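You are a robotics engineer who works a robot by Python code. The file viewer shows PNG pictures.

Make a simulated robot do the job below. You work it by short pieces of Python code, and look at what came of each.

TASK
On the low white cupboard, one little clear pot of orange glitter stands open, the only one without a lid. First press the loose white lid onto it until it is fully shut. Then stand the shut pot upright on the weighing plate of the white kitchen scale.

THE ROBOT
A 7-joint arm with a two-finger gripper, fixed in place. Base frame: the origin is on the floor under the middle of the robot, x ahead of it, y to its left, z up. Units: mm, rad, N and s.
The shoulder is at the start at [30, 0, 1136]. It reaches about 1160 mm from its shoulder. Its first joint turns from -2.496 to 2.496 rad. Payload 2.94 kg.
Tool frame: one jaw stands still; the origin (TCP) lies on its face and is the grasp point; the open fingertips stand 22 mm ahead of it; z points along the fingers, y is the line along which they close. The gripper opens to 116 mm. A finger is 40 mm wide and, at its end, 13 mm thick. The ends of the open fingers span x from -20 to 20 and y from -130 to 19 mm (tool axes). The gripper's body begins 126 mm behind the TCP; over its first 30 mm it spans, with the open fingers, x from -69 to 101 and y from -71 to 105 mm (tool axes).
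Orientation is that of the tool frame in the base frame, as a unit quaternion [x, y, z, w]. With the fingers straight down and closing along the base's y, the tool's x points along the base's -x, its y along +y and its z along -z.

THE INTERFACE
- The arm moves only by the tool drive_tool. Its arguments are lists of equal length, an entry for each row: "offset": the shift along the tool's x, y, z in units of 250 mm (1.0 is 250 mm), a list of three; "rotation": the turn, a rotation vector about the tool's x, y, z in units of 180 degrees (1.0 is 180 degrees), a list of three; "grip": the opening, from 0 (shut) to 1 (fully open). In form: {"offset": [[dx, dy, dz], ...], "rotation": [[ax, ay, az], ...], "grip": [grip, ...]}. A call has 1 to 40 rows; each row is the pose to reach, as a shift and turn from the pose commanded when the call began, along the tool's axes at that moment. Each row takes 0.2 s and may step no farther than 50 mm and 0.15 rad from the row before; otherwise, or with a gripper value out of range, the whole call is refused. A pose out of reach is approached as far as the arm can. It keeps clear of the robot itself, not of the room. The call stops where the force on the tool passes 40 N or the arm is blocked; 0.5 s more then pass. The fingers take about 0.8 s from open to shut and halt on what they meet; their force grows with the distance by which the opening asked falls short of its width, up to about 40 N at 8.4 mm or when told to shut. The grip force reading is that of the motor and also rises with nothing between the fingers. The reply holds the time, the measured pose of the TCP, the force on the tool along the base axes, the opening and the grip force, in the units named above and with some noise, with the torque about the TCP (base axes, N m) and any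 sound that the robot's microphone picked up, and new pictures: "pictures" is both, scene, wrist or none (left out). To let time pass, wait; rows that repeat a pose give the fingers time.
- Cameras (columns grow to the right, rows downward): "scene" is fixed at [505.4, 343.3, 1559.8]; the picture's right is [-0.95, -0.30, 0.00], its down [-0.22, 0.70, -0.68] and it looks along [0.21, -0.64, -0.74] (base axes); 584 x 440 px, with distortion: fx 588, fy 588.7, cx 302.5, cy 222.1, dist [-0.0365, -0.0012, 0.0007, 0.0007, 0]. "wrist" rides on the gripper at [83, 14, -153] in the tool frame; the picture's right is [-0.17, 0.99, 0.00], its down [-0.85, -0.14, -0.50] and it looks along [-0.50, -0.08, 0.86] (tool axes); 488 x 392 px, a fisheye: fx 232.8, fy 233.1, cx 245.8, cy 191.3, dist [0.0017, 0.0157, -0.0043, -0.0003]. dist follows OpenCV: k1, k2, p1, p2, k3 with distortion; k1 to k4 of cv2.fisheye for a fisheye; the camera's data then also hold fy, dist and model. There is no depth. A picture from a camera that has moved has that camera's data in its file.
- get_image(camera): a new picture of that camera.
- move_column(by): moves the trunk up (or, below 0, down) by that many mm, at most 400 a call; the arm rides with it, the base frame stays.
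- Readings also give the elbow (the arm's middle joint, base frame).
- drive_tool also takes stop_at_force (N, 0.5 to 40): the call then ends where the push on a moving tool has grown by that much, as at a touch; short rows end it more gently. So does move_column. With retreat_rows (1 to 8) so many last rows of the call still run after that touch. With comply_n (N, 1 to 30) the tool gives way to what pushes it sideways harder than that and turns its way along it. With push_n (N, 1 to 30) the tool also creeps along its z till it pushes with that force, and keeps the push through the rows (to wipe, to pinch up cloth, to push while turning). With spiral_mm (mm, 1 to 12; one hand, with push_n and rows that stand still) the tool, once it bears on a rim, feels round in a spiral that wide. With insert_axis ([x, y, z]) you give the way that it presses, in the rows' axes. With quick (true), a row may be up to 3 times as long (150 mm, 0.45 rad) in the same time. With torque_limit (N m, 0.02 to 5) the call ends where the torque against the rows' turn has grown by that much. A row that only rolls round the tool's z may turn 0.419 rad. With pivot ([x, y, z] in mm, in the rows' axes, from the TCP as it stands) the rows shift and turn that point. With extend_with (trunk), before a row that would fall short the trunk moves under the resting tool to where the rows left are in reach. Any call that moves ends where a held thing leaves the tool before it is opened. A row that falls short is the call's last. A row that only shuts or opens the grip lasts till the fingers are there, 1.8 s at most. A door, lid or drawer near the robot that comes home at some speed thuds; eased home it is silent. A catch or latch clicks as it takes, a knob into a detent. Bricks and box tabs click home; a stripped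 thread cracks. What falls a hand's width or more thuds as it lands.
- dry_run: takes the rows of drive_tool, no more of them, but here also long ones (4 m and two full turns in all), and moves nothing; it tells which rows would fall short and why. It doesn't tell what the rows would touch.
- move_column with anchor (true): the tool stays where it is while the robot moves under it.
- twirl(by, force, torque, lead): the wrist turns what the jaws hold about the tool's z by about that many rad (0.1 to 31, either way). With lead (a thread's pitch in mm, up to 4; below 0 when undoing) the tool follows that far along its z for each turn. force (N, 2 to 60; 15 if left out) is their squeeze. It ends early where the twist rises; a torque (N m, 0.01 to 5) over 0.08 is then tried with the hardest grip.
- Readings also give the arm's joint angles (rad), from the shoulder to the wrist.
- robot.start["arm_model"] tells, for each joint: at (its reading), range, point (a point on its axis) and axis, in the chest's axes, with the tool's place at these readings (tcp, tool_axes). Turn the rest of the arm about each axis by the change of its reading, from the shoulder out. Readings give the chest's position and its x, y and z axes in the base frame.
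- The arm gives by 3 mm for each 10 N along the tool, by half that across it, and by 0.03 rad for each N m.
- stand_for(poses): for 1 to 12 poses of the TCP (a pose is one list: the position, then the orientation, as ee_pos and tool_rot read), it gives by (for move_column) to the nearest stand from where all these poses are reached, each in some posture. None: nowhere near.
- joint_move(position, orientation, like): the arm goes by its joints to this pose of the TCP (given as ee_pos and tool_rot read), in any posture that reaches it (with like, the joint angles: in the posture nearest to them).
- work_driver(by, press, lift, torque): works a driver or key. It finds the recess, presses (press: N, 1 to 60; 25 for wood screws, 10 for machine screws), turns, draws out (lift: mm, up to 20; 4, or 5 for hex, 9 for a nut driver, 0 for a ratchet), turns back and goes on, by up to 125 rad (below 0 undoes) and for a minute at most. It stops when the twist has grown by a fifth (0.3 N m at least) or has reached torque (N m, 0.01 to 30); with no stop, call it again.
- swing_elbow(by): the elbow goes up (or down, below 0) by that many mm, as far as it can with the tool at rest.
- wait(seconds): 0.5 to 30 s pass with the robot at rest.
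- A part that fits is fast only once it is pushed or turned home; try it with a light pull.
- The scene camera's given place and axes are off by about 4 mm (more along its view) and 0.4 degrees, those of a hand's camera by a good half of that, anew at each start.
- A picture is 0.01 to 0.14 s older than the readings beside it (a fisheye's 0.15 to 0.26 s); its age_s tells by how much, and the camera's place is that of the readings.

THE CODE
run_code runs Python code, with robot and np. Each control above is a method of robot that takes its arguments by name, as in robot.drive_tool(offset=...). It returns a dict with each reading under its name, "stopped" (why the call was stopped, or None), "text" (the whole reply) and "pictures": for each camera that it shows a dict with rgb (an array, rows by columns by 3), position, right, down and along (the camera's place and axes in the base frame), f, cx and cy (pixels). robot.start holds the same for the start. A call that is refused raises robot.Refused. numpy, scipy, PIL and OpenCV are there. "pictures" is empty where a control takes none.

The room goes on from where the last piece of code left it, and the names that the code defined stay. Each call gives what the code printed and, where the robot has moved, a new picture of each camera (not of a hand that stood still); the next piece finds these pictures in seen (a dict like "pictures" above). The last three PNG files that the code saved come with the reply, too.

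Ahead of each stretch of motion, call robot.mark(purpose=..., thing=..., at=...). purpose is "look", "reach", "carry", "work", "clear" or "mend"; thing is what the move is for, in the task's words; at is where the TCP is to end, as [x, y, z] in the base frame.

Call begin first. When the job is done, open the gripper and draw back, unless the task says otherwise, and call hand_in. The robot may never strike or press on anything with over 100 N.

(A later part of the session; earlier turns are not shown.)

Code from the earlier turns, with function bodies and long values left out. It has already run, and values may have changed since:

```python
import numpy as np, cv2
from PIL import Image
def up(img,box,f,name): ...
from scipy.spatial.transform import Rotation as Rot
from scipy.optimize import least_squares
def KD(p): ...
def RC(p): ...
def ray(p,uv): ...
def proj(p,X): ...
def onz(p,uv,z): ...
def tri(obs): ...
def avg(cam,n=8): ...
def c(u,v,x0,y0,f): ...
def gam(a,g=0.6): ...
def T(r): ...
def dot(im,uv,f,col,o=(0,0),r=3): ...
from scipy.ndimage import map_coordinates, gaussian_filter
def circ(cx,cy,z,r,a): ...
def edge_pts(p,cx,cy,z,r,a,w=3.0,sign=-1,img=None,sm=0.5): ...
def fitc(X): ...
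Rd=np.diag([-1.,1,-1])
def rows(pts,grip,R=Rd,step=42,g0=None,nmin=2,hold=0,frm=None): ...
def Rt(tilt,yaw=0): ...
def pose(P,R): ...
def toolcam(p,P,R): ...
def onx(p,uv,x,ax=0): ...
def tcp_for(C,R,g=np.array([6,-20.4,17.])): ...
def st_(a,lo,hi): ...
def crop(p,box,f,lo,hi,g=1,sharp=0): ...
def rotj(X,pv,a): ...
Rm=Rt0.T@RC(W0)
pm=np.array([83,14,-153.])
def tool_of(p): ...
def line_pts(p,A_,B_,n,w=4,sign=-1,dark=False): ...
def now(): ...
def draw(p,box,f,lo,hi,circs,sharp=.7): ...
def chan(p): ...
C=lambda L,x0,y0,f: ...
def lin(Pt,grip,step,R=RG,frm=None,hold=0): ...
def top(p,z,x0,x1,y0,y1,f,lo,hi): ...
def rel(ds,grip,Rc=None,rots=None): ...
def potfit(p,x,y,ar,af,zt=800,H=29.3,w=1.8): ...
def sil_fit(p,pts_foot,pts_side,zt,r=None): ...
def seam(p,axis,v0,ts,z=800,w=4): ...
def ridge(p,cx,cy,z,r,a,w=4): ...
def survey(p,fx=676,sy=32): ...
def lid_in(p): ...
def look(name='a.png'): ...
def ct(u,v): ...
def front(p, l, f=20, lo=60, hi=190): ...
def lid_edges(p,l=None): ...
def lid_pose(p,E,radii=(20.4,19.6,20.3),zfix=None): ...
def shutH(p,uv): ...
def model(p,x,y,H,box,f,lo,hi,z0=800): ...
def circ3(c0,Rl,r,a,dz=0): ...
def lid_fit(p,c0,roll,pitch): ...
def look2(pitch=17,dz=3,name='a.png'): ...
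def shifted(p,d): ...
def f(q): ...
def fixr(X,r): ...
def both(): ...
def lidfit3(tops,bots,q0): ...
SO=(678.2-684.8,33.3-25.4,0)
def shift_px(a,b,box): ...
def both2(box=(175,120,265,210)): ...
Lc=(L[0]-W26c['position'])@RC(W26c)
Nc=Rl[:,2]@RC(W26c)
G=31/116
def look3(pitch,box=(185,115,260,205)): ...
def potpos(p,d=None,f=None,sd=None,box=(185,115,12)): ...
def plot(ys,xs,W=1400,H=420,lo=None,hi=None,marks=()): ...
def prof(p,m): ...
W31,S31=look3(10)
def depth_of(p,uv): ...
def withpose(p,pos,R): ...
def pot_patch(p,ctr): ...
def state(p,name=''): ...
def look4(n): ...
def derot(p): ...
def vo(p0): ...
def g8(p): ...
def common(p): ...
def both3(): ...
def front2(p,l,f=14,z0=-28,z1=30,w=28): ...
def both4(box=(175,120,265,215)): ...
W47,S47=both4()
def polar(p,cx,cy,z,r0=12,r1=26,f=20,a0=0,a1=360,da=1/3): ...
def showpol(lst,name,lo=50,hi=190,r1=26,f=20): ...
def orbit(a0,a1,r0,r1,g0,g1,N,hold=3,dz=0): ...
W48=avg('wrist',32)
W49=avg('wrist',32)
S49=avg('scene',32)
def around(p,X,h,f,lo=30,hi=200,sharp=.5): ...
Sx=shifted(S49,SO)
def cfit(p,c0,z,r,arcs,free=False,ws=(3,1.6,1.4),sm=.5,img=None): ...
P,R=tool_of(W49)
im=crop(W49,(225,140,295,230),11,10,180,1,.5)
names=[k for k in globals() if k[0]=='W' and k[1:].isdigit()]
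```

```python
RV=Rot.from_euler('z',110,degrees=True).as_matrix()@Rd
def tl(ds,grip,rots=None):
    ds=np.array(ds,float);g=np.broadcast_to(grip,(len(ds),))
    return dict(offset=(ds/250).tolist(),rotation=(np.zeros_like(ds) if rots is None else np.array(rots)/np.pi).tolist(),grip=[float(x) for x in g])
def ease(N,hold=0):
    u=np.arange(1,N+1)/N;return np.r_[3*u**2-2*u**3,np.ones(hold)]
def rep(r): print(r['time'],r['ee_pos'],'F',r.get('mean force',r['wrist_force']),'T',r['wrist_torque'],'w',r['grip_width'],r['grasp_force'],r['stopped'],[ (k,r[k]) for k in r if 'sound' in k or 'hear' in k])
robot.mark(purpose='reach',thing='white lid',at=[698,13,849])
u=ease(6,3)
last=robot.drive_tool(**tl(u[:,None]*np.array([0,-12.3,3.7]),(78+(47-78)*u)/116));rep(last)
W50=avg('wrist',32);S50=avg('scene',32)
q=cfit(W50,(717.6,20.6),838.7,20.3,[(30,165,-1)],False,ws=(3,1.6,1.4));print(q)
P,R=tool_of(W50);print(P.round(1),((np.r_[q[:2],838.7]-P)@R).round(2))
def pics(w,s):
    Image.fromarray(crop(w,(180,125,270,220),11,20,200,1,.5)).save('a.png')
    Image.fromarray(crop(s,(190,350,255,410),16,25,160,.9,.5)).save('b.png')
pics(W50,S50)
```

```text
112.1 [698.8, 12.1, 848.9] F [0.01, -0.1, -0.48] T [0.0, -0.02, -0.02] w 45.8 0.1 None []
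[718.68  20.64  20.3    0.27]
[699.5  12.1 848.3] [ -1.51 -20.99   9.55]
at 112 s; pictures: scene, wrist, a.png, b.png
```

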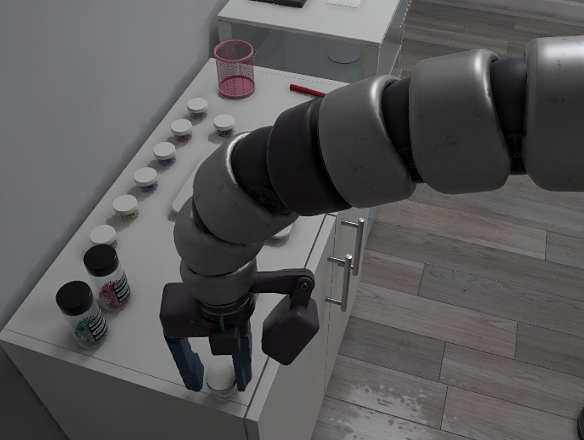

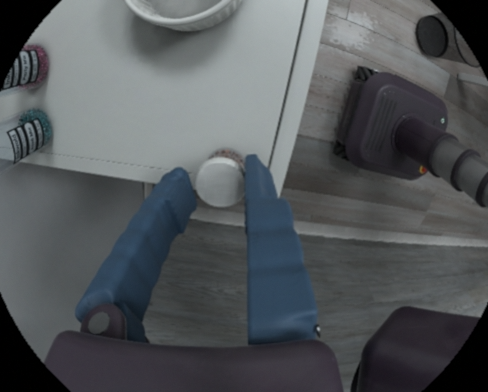

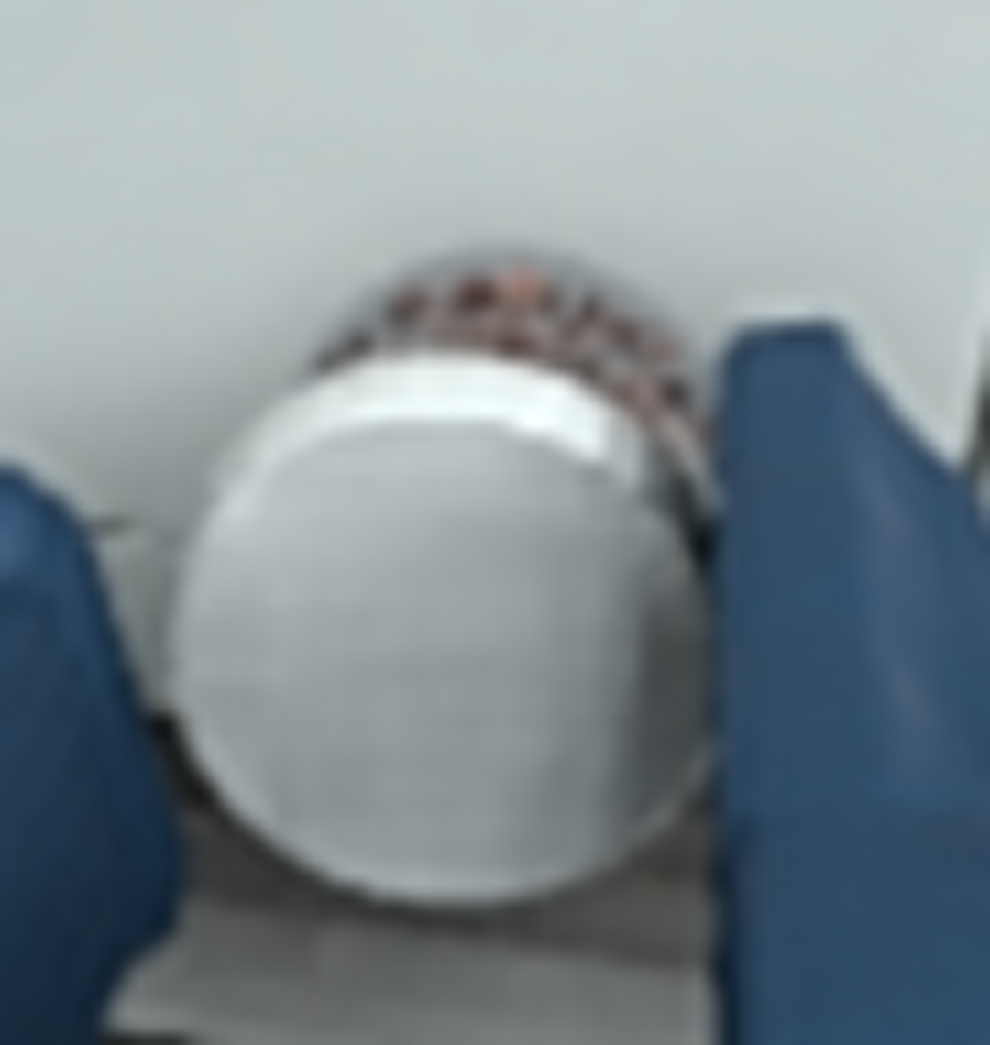

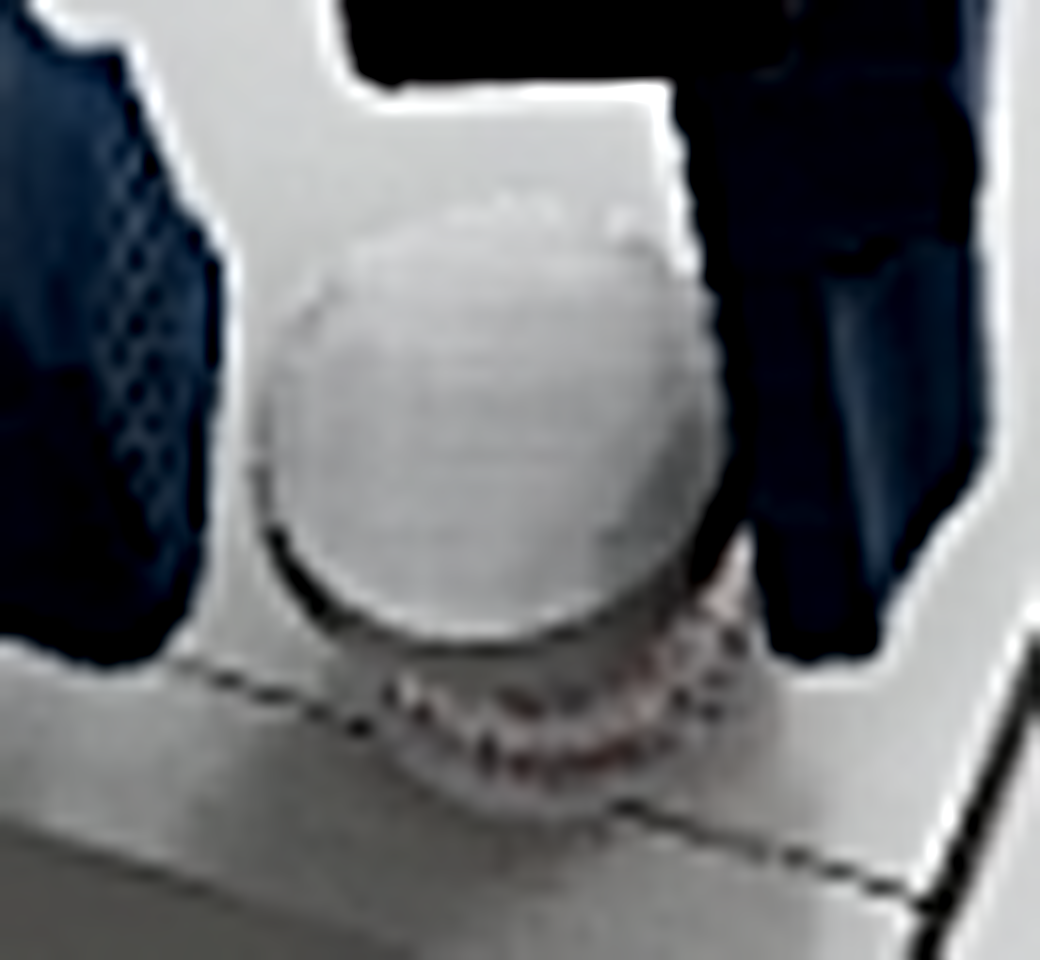

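```python
last=robot.drive_tool(**tl(np.zeros((6,3)),np.array([44,41,38,35,31,31])/116));rep(last)
W51=avg('wrist',32);S51=avg('scene',32);pics(W51,S51)
def track(a,b,mask,sm=.7,d0=(0,0),ch=None):
    fa=gaussian_filter(a['f32'].mean(2) if ch is None else a['f32']@ch,sm);fb=gaussian_filter(b['f32'].mean(2) if ch is None else b['f32']@ch,sm)
    v,u=np.nonzero(mask);t=fa[v,u];A=np.c_[t-t.mean(),np.ones(len(t)),u-u.mean(),v-v.mean()]
    def f(d):
        s=map_coordinates(fb,[v+d[1],u+d[0]],order=3);return s-A@np.linalg.lstsq(A,s,rcond=None)[0]
    r=least_squares(f,np.array(d0,float)+.01,diff_step=None,loss='soft_l1',f_scale=2);return r.x.round(2),round(np.std(r.fun),2)
def ringmask(p,c,z,r0,r1,a0,a1):
    m=np.zeros(p['rgb'].shape[:2],np.uint8);A=np.radians(np.arange(a0,a1,2))
    X=np.vstack([np.c_[c[0]+r1*np.cos(A),c[1]+r1*np.sin(A),0*A+z],np.c_[c[0]+r0*np.cos(A),c[1]+r0*np.sin(A),0*A+z][::-1]])
    cv2.fillPoly(m,[(proj(p,X)*16).astype(np.int32)],1,shift=4);return m>0
mSp=ringmask(Sx,(719.3,18.6),800.5,10,18,65,175)
print('scene pot 49-50',track(S49,S50,mSp),'50-51',track(S50,S51,mSp))
mSl=ringmask(Sx,(720.6,19.8),838.7,17.5,22,40,170)
print('scene lid 49-50',track(S49,S50,mSl),'50-51',track(S50,S51,mSl))
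mWp=ringmask(W50,(717.3,20.5),800.5,13,20,225,310);mWl=ringmask(W50,(718.7,20.6),838.7,17,22.5,230,400)
print('wrist pot',track(W50,W51,mWp),'lid',track(W50,W51,mWl))
```

```text
114.1 [698.5, 12.6, 849.2] F [0.0, -0.09, 0.31] T [-0.02, -0.02, 0.02] w 40.1 39.0 None []
scene pot 49-50 (array([0.01, 0.01]), np.float64(0.82)) 50-51 (array([0.01, 0.03]), np.float64(1.98))
scene lid 49-50 (array([ 0.01, -0.01]), np.float64(6.01)) 50-51 (array([ 0.04, -0.03]), np.float64(11.59))
wrist pot (array([ 0.03, -0.01]), np.float64(6.56)) lid (array([0.02, 0.01]), np.float64(12.36))
at 114 s; pictures: scene, wrist, a.png, b.png
```

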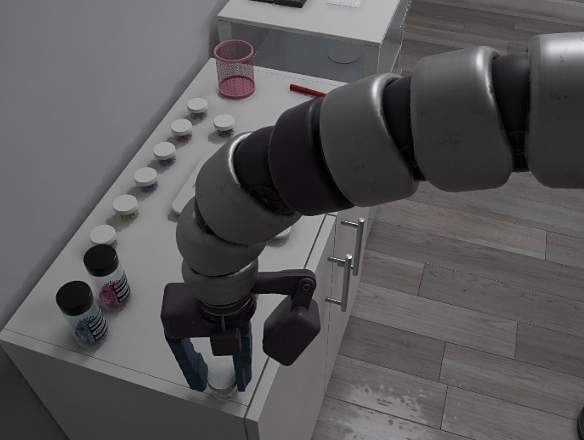

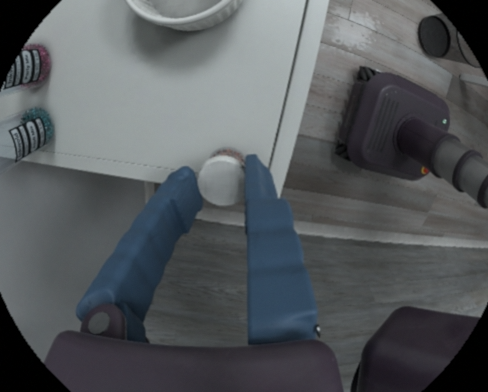

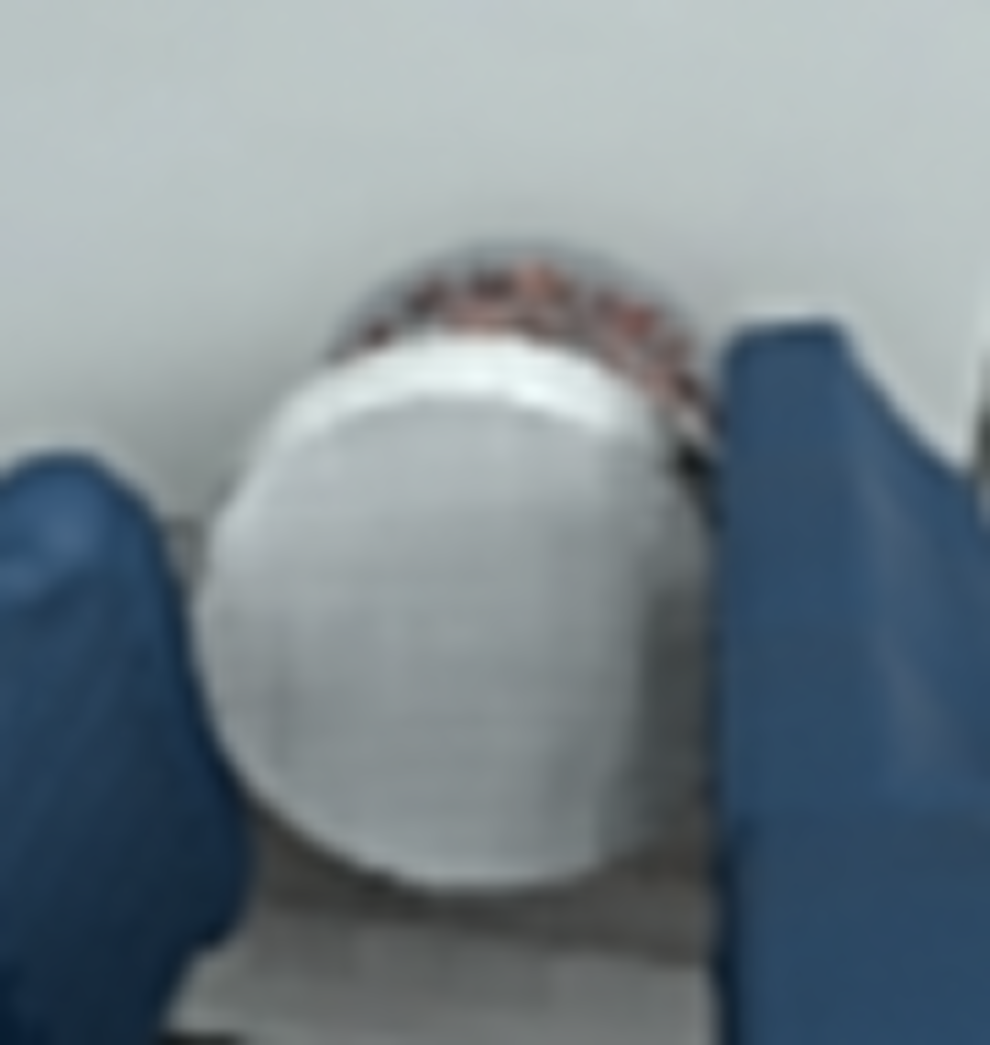

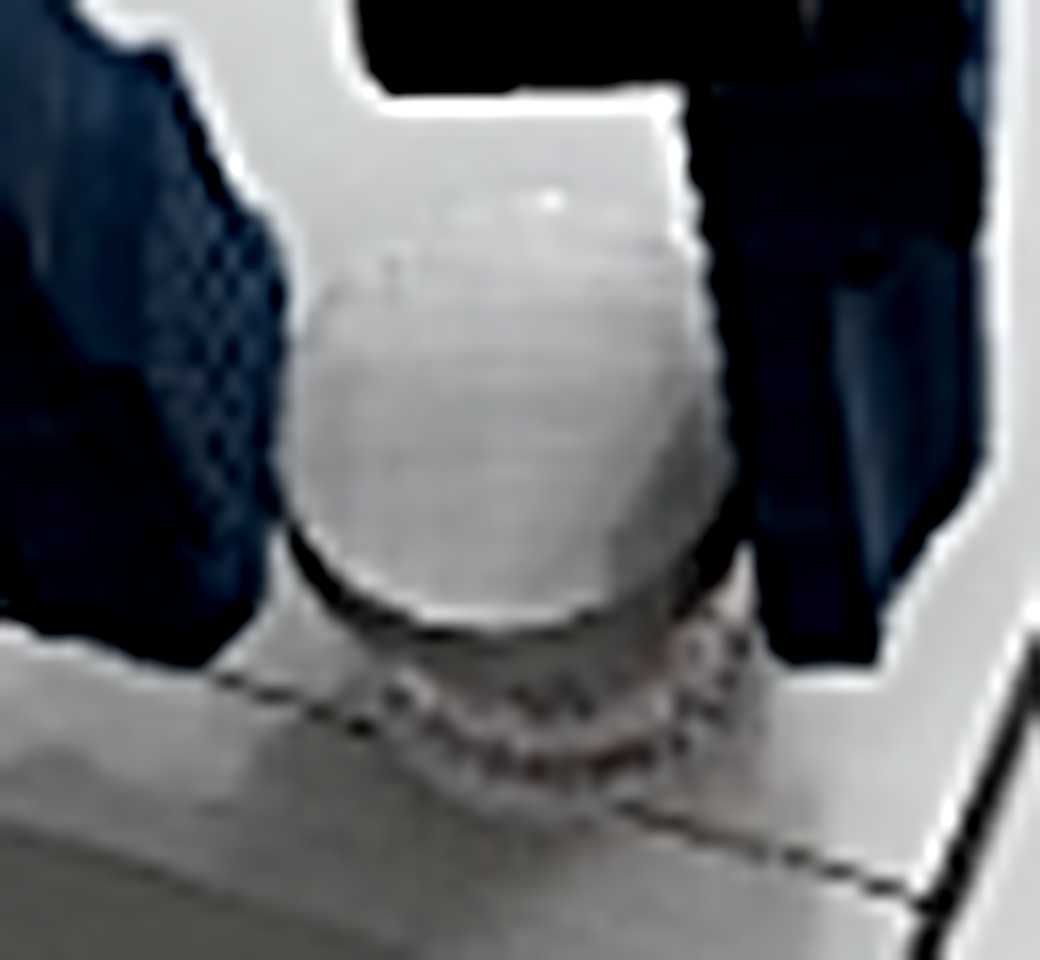

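```python
def track(a,b,mask,sm=.7,d0=(0,0),ch=None,rng=4):
    fa=gaussian_filter((a['f32'].mean(2) if ch is None else a['f32']@ch).astype(float),sm);fb=gaussian_filter((b['f32'].mean(2) if ch is None else b['f32']@ch).astype(float),sm)
    from scipy.ndimage import spline_filter
    fb=spline_filter(fb)
    v,u=np.nonzero(mask);t=fa[v,u];A=np.c_[np.ones(len(t)),u-u.mean(),v-v.mean()];Q=np.linalg.pinv(A);t=t-A@(Q@t)
    def f(d):
        s=map_coordinates(fb,[v+d[1],u+d[0]],order=3,prefilter=False);s=s-A@(Q@s);return s*t.std()/s.std()-t
    gs=[(d0[0]+x,d0[1]+y) for x in np.arange(-rng,rng+.1,.5) for y in np.arange(-rng,rng+.1,.5)]
    d=min(gs,key=lambda d:np.mean(f(d)**2))
    r=least_squares(f,np.array(d,float)+.01,loss='soft_l1',f_scale=2);return r.x.round(2),float(round(np.std(r.fun),2))
def w2(p,X,d):
    uv=proj(p,np.array(X,float));return (onz(p,uv+d,X[2])-X)[:2].round(2)
mSl=ringmask(Sx,(720.6,19.8),838.7,17.5,22,50,160)
for nm,a,b,m,p,X in (('scene pot',S50,S51,mSp,Sx,(712,30,803)),('scene lid',S50,S51,mSl,Sx,(715,38,838.7)),('wrist pot',W50,W51,mWp,W50,(717,4,803)),('wrist lid',W50,W51,mWl,W50,(718.7,20.6,838.7))):
    d,s=track(a,b,m);print(nm,d,s,w2(p,np.array(X,float),d))
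print(track(S49,S50,mSp),track(S49,S50,mSl))
W51b=dict(W51);[W51b.__setitem__(k,W50[k]) for k in ('position','right','down','along')]
for w in (W50,W51b):
    print(cfit(w,(718,20),838.7,20.3,[(40,150,-1)],False),cfit(w,(718,20),830,20.6,[(235,335,-1)],False),cfit(w,(718,20),838.7,19.6,[(240,325,1)],False),cfit(w,(717,20),800.5,18.6,[(215,325,1)],False,ws=(2,1.2)))
```

```text
scene pot [0.55 0.12] 1.21 [-0.79 -0.07]
scene lid [ 0.96 -0.69] 3.25 [-0.82 -1.31]
wrist pot [ 1.34 -0.97] 2.72 [-1.06 -1.13]
wrist lid [ 2.02 -2.09] 7.17 [-1.36 -2.16]
(array([ 0.08, -0.01]), 0.88) (array([-0.11, -0.15]), 6.31)
[718.8  20.6  20.3   0.2] [718.79  19.94  20.6    0.15] [718.47  20.05  19.6    0.29] [716.99  20.07  18.6    0.35]
[717.25  18.84  20.3    0.15] [717.03  18.22  20.6    0.34] [717.06  18.16  19.6    0.32] [717.26  21.01  18.6    0.65]
at 114 s; pictures: none, as the robot has not moved
```

```python
robot.mark(purpose='mend',thing='white lid',at=[697.3,12.5,874])
u=ease(8,3);v=np.clip((u-.15)/.85,0,1)
last=robot.drive_tool(**rel(np.c_[-1.3*v,0*v,25*u],G,RV));rep(last)
W52=avg('wrist',32);S52=avg('scene',32);pics(W52,S52)
print(track(S51,S52,mSp),track(W51,W52,ringmask(W50,(717.2,18.8),838.7,16,21.5,230,330)))
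```

```text
116.3 [696.4, 10.9, 873.8] F [0.07, -0.24, -0.23] T [0.02, -0.04, -0.02] w 40.1 39.1 None []
(array([-0.1 , -0.03]), 2.43) (array([0.07, 0.02]), 1.99)
at 116 s; pictures: scene, wrist, a.png, b.png
```

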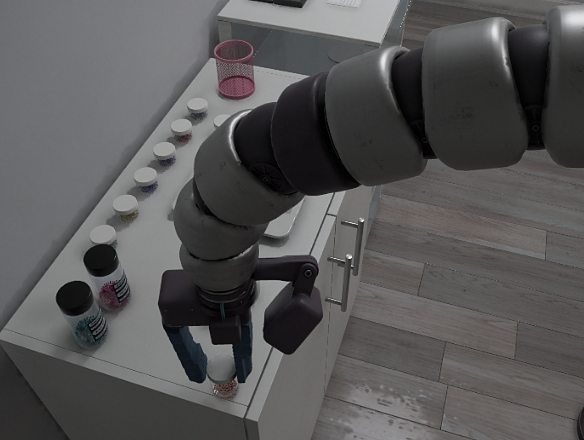

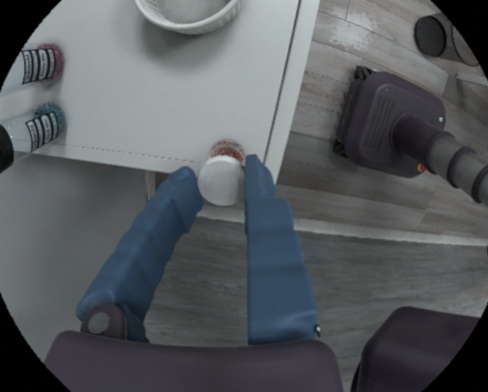

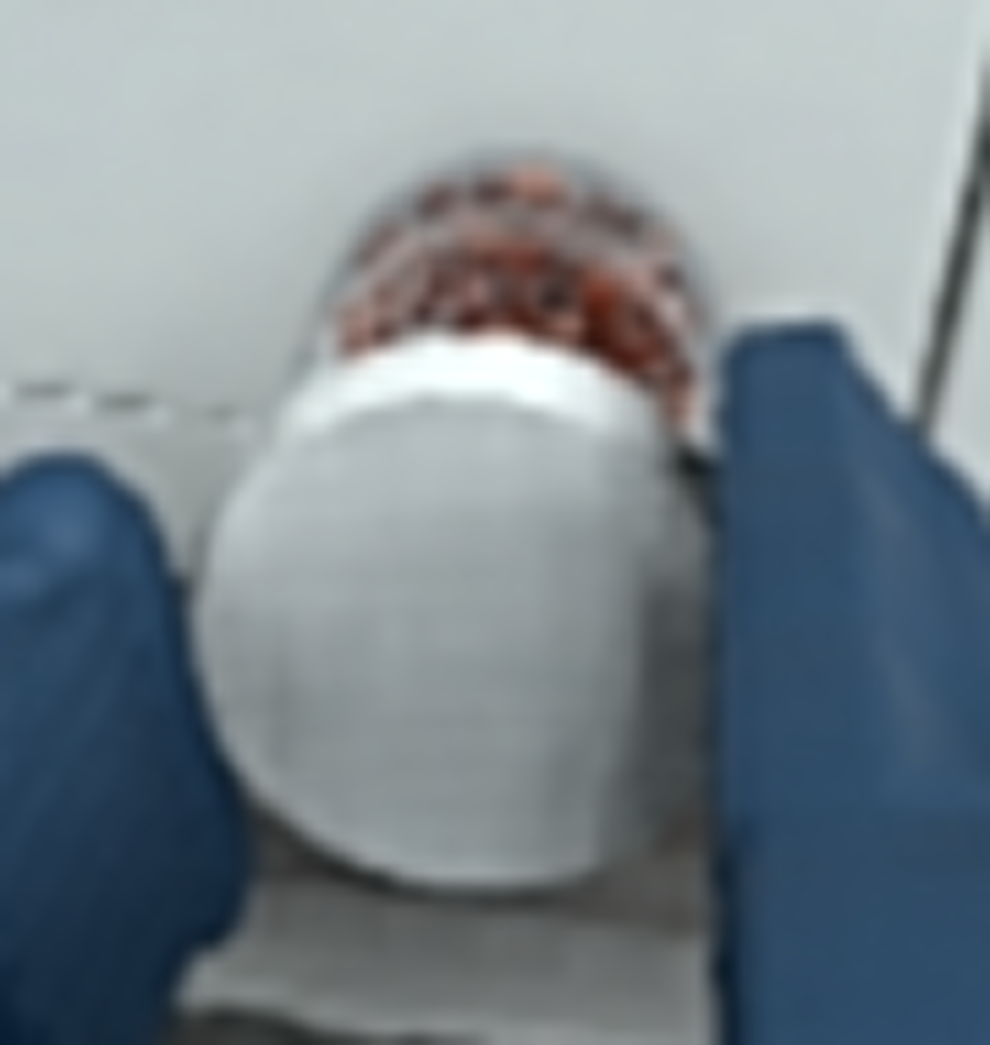

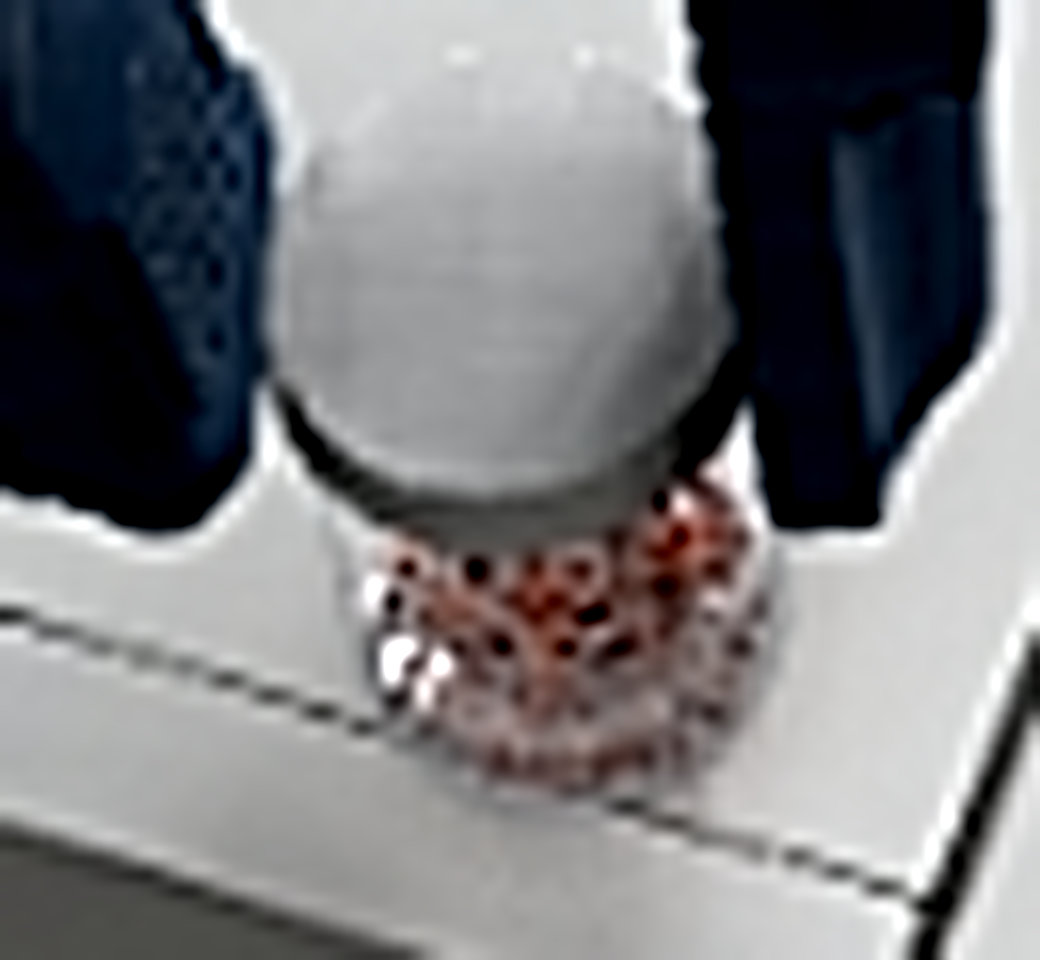

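```python
robot.mark(purpose='carry',thing='white lid',at=[697.3,12.5,851])
u=ease(10,3)
last=robot.drive_tool(**rel(np.c_[0*u,0*u,-23*u],G,RV));rep(last)
W53=avg('wrist',32);S53=avg('scene',32);pics(W53,S53)
def jac(p,X): 
    X=np.array(X,float);return np.stack([(proj(p,X+e*.5)-proj(p,X-e*.5)) for e in np.eye(3)],1)
def boxm(shape,*bs):
    m=np.zeros(shape[:2],bool)
    for x0,y0,x1,y1 in bs:m[y0:y1,x0:x1]=1
    return m
mSf=boxm(S51['rgb'].shape,(241,376,255,394),(192,385,208,395))
mWp=ringmask(W50,(716.2,19.3),800.5,14,20.5,222,312)
def disp(w,s):
    df,e1=track(S51,s,mSf);dp,e2=track(S51,s,mSp);dw,e3=track(W51,w,mWp);dl,e4=track(W51,w,ringmask(W50,(717.2,18.8),838.7,16,21.5,230,330))
    pot=np.r_[w2(Sx,np.array([712,30,803.]),dp),0]
    Js=jac(Sx,(719,20,832));Jw=jac(W50,(716,3,803))
    A=np.vstack([Js,-Jw]);b=np.r_[df-Js@pot,dw]
    d,res=np.linalg.lstsq(A,b,rcond=None)[:2]
    print('fingers',df,e1,'potS',dp,e2,'potW',dw,e3,'lidW',dl,e4,'\nhand rel. pot',d.round(2),'res',np.sqrt(res).round(2),'pot moved',pot);return d
disp(W53,S53)
```

```text
119.0 [695.9, 10.8, 851.9] F [0.23, -0.02, -0.37] T [0.01, 0.02, 0.04] w 40.1 39.3 None []
fingers [ 1.32 -0.97] 6.11 potS [-0.1   0.02] 0.92 potW [-1.92 -0.42] 1.72 lidW [ 0.02 -0.03] 0.93 
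hand rel. pot [-1.85 -0.82  2.41] res [0.13] pot moved [0.12 0.07 0.  ]
at 119 s; pictures: scene, wrist, a.png, b.png
```

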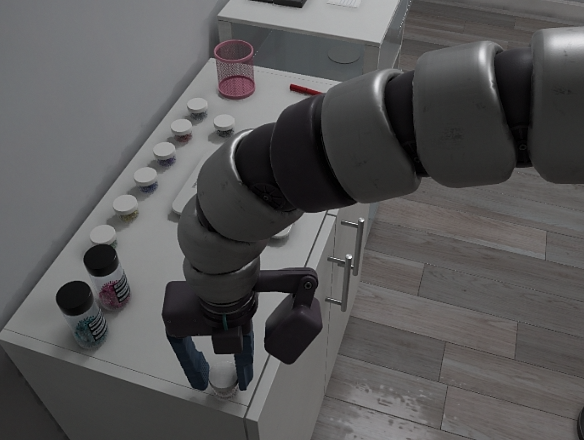

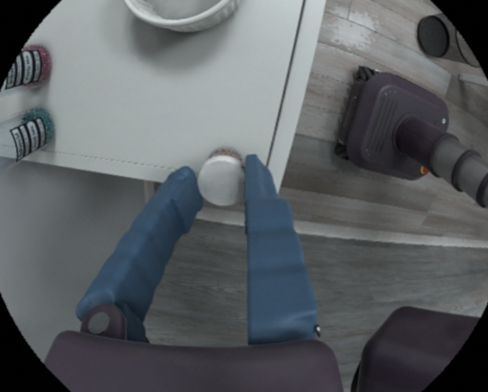

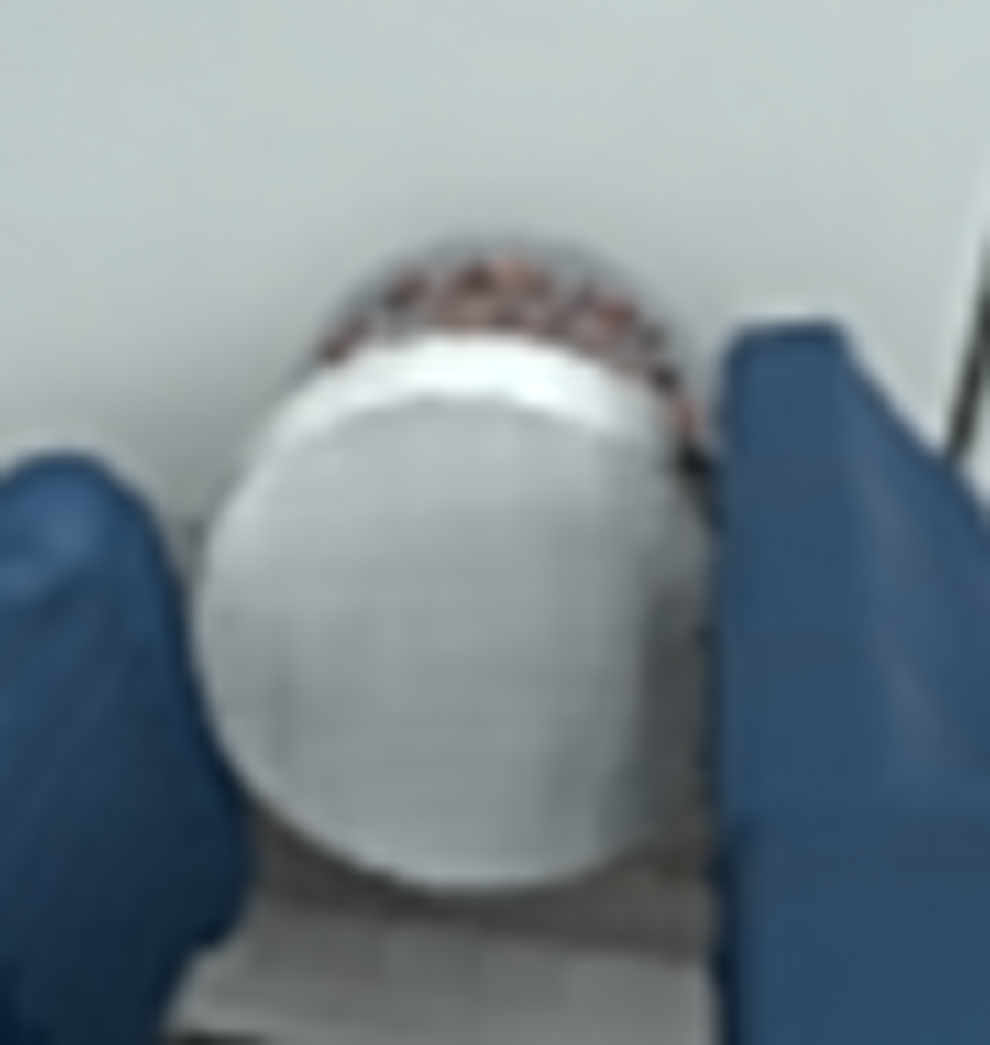

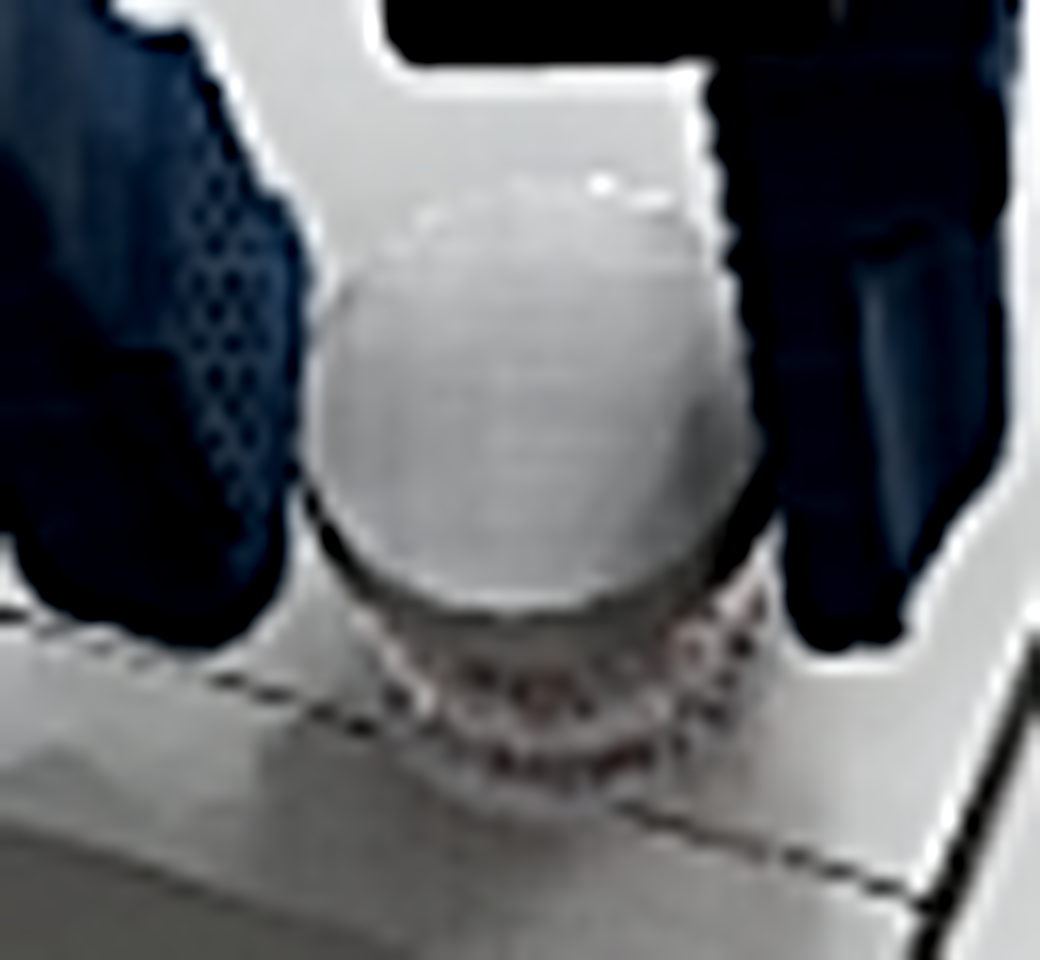

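```python
mSx=boxm(S51['rgb'].shape,(241,376,255,394))
df,_=track(S50,S51,mSx);print('fixed finger',df)
mT=boxm(W50['rgb'].shape,(262,100,285,150));mT2=boxm(W50['rgb'].shape,(60,160,140,185))
print('table',track(W50,W51,mT|mT2))
Js=jac(Sx,(719,20,832));Jw=jac(W50,(716,20,800))
h=np.linalg.lstsq(np.vstack([Js,-Jw]),np.r_[df,track(W50,W51,mT|mT2)[0]],rcond=None);print('hand',h[0].round(2),h[1])
ds,_=track(S50,S51,ringmask(Sx,(720.6,19.8),838.7,17.5,22,60,150));Jl=jac(W50,(718.7,20.6,838.7));dw=Jl@np.array([-1.55,-1.78,0])
L=np.linalg.lstsq(np.vstack([Js,Jl]),np.r_[ds,dw+Jl@h[0]],rcond=None);print('lid',ds,L[0].round(2),L[1])
def fr(lst,name):
    ims=[]
    for p,l,lo,hi in lst:
        a,n=front2(p,np.array(l,float),f=9,z0=-32,z1=44,w=26)
        b=(255*np.clip((a-lo)/(hi-lo),0,1)).astype(np.uint8).copy()
        for t in (-20,-10,0,10,20): b[::10,int((t+26)*9)]=(255,0,0)
        ims.append(b)
    Image.fromarray(np.hstack(ims)).save(name)
Lt=(np.array([717.15,18.5,838.7])-tool_of(W50)[0])@tool_of(W50)[1];print(Lt)
lw=lambda w:tool_of(w)[0]+tool_of(w)[1]@Lt
print(lw(W52),lw(W53))
fr([(W52,np.r_[lw(W52)[:2],820],70,200),(W53,np.r_[lw(W53)[:2],820],70,200),(shifted(S53,SO),(718.5,18,820),50,150)],'a.png')
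```

```text
fixed finger [-0.07  0.3 ]
table (array([ 0.84, -1.31]), 1.62)
hand [0.29 0.97 0.86] [0.33672036]
lid [ 0.92 -0.71] [-1.22 -0.9   1.05] [0.01143583]
[ -0.01109828 -18.83001398   9.55131573]
[713.49425132  19.03026299 863.54797378] [714.22655125  17.79632222 841.07941379]
at 119 s; pictures: a.png
```

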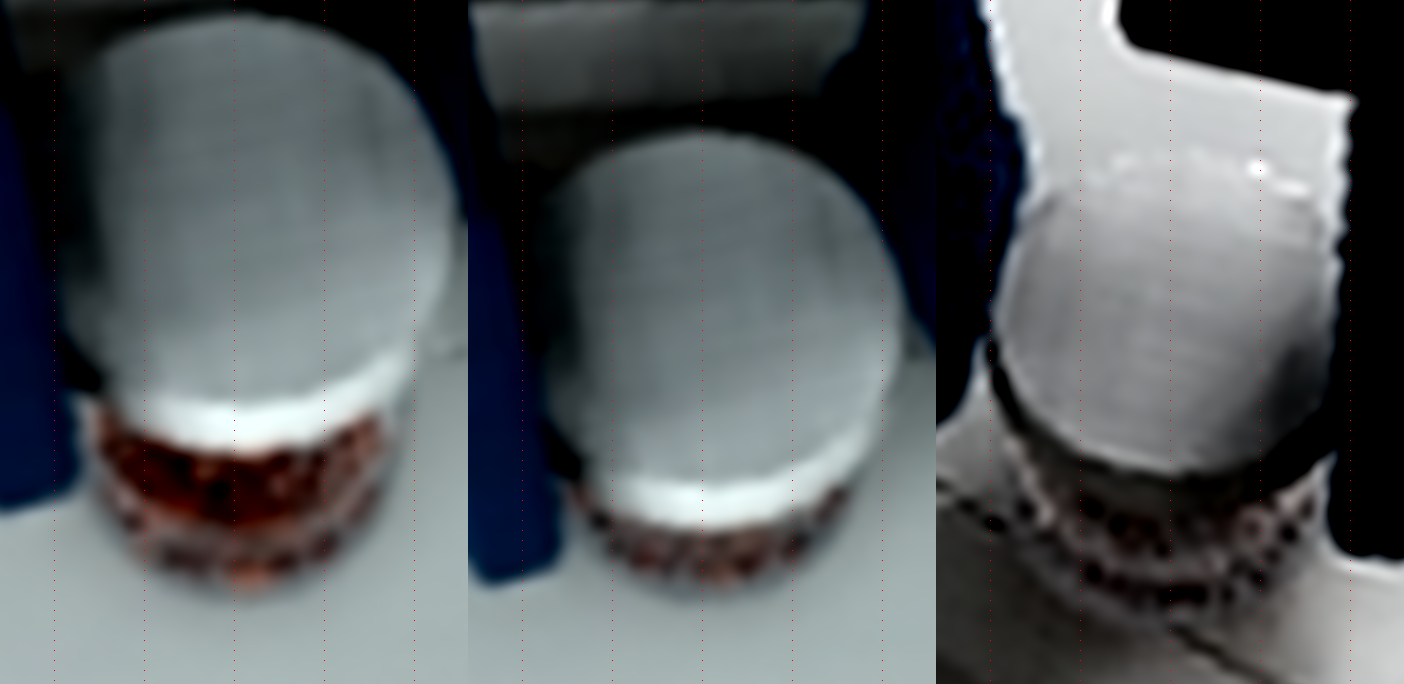

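```python
u=ease(3,3)
last=robot.drive_tool(**rel(u[:,None]*np.array([.5,.5,-1.2]),G,RV));rep(last)
W54=avg('wrist',32);S54=avg('scene',32);d=disp(W54,S54);print('offset',d+np.array([1.2,.1,0]))
```

```text
120.3 [698.2, 11.7, 850.2] F [0.18, -0.3, -0.22] T [0.02, 0.03, 0.0] w 40.1 39.3 None []
fingers [ 0.82 -0.19] 4.73 potS [-0.06  0.02] 0.65 potW [-1.46 -0.22] 2.02 lidW [-0.   -0.07] 0.54 
hand rel. pot [-1.32 -0.3   0.8 ] res [0.05] pot moved [0.07 0.05 0.  ]
offset [-0.11556934 -0.20188298  0.80229319]
at 120 s; pictures: scene, wrist
```

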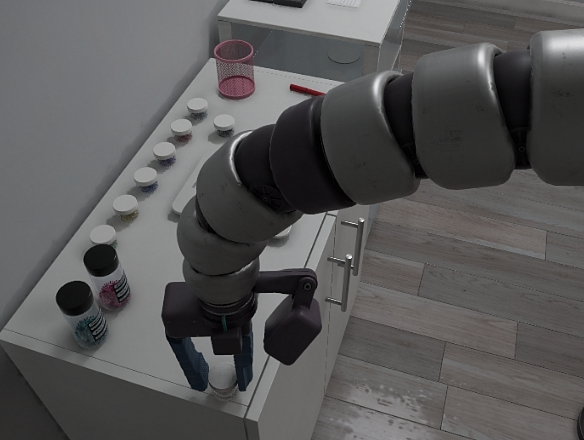

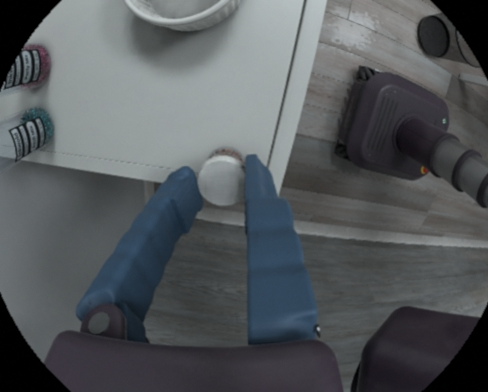

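```python
robot.mark(purpose='work',thing='white lid',at=[698,12,842])
z=np.r_[np.arange(.5,5.01,.5),5,5]
last=robot.drive_tool(**rel(np.c_[-.08*np.clip(z-1,0,9),0*z,-z],G,RV));rep(last)
W55=avg('wrist',32);S55=avg('scene',32);d=disp(W55,S55);print('offset',d+np.array([1.2,.1,0]));pics(W55,S55)
```

```text
122.8 [697.0, 10.4, 849.0] F [0.03, 0.58, 8.22] T [-0.02, -0.22, 0.02] w 40.1 38.6 None []
fingers [0.86 0.3 ] 5.34 potS [0.22 0.02] 1.23 potW [-0.65 -0.09] 1.9 lidW [-0.01 -0.02] 0.41 
hand rel. pot [-0.68  0.05 -0.27] res [0.2] pot moved [-0.3  -0.07  0.  ]
offset [ 0.51540849  0.15284674 -0.27471677]
at 123 s; pictures: scene, wrist, a.png, b.png
```

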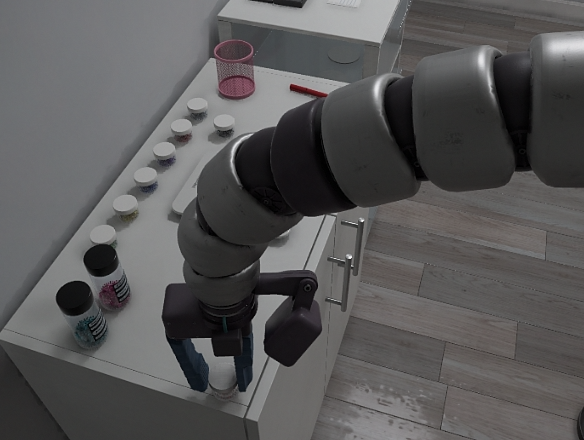

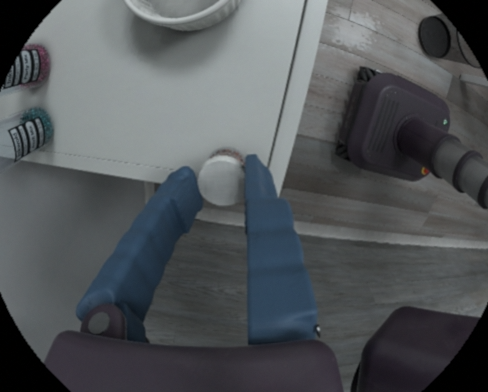

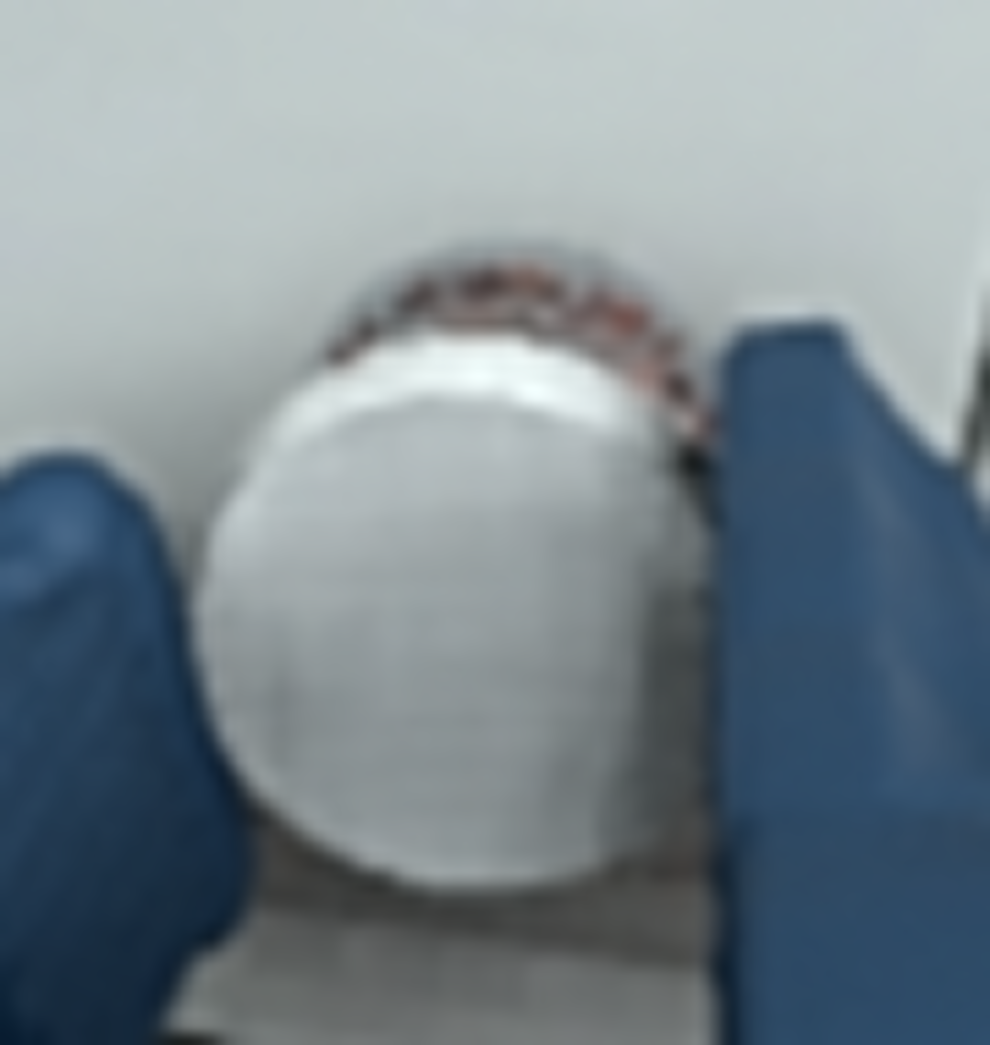

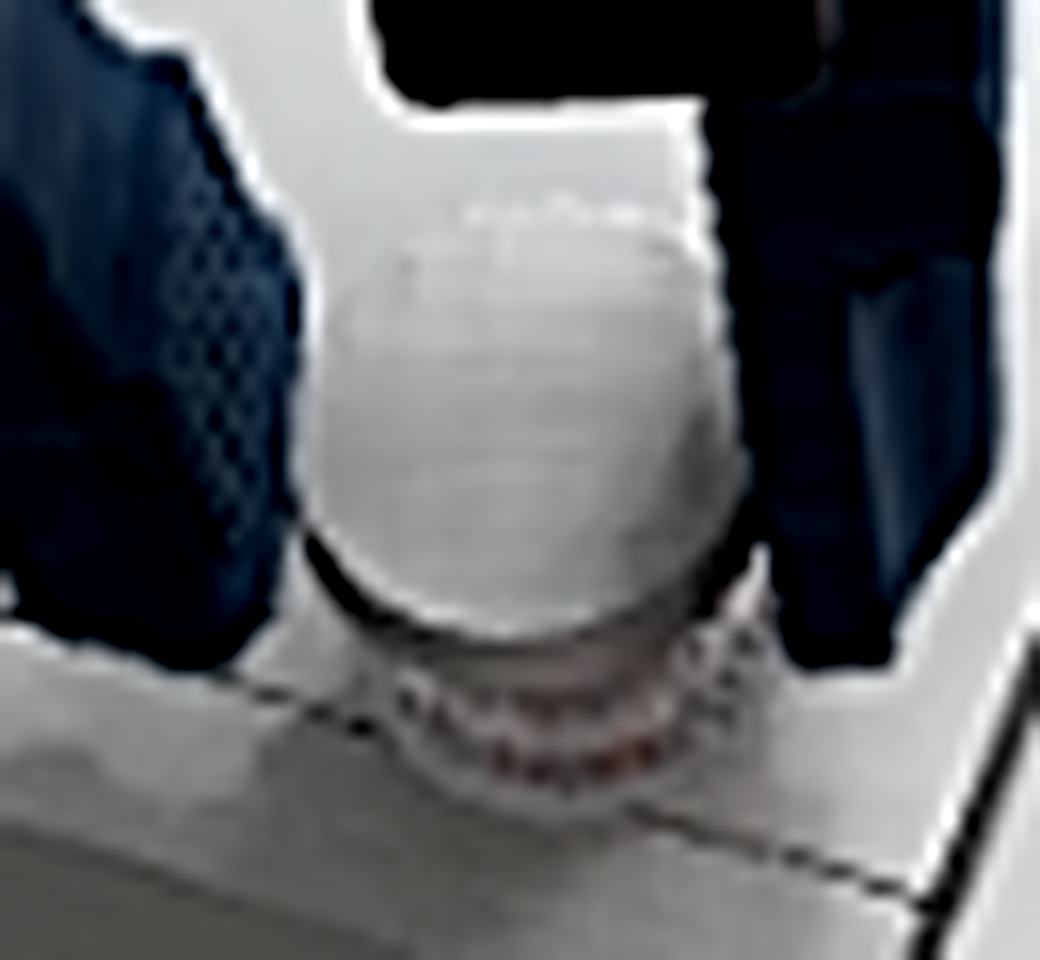

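```python
z=np.r_[np.arange(1,6.01,1),6,6]
last=robot.drive_tool(**rel(np.c_[-.05*z,0*z,-z],G,RV));rep(last)
W56=avg('wrist',32);S56=avg('scene',32);d=disp(W56,S56);print('offset',d+np.array([1.2,.1,0]));pics(W56,S56);print(last['text'])
```

```text
124.5 [697.1, 10.9, 846.9] F [-2.64, 0.1, 21.05] T [0.06, -0.35, 0.03] w 40.1 39.2 None []
fingers [0.34 0.21] 2.54 potS [-0.18 -0.09] 0.97 potW [-0.35  0.06] 2.06 lidW [ 0.03 -0.02] 0.49 
hand rel. pot [-0.42  0.03 -0.51] res [0.25] pot moved [ 0.29 -0.05  0.  ]
offset [ 0.78051403  0.13345945 -0.51186244]
time: 124.5
ee_pos: [697.1, 10.9, 846.9]
tool_rot: [0.818, -0.575, 0.005, -0.005]
wrist_force: [-2.5, -0.8, 21.0]
mean force: [-2.64, 0.1, 21.05]
wrist_torque: [0.06, -0.35, 0.03]
grip_width: 40.1
grasp_force: 39.2
joint angles: [0.122, 0.49, -0.101, 0.162, 0.026, 0.335, -1.852]
elbow: [518.3, -3.0, 1298.5]
joints allow a turn about the tool's z of: [5.061, -1.222]
trunk travel left (down, up): [-317.0, 173.0]
chest position: [1.6, -0.1, 1223.0]
chest axes: [[1.0, 0.0, -0.0009], [0.0, 1.0, 0.0001], [0.0009, -0.0001, 1.0]]
at 125 s; pictures: scene, wrist, a.png, b.png
```

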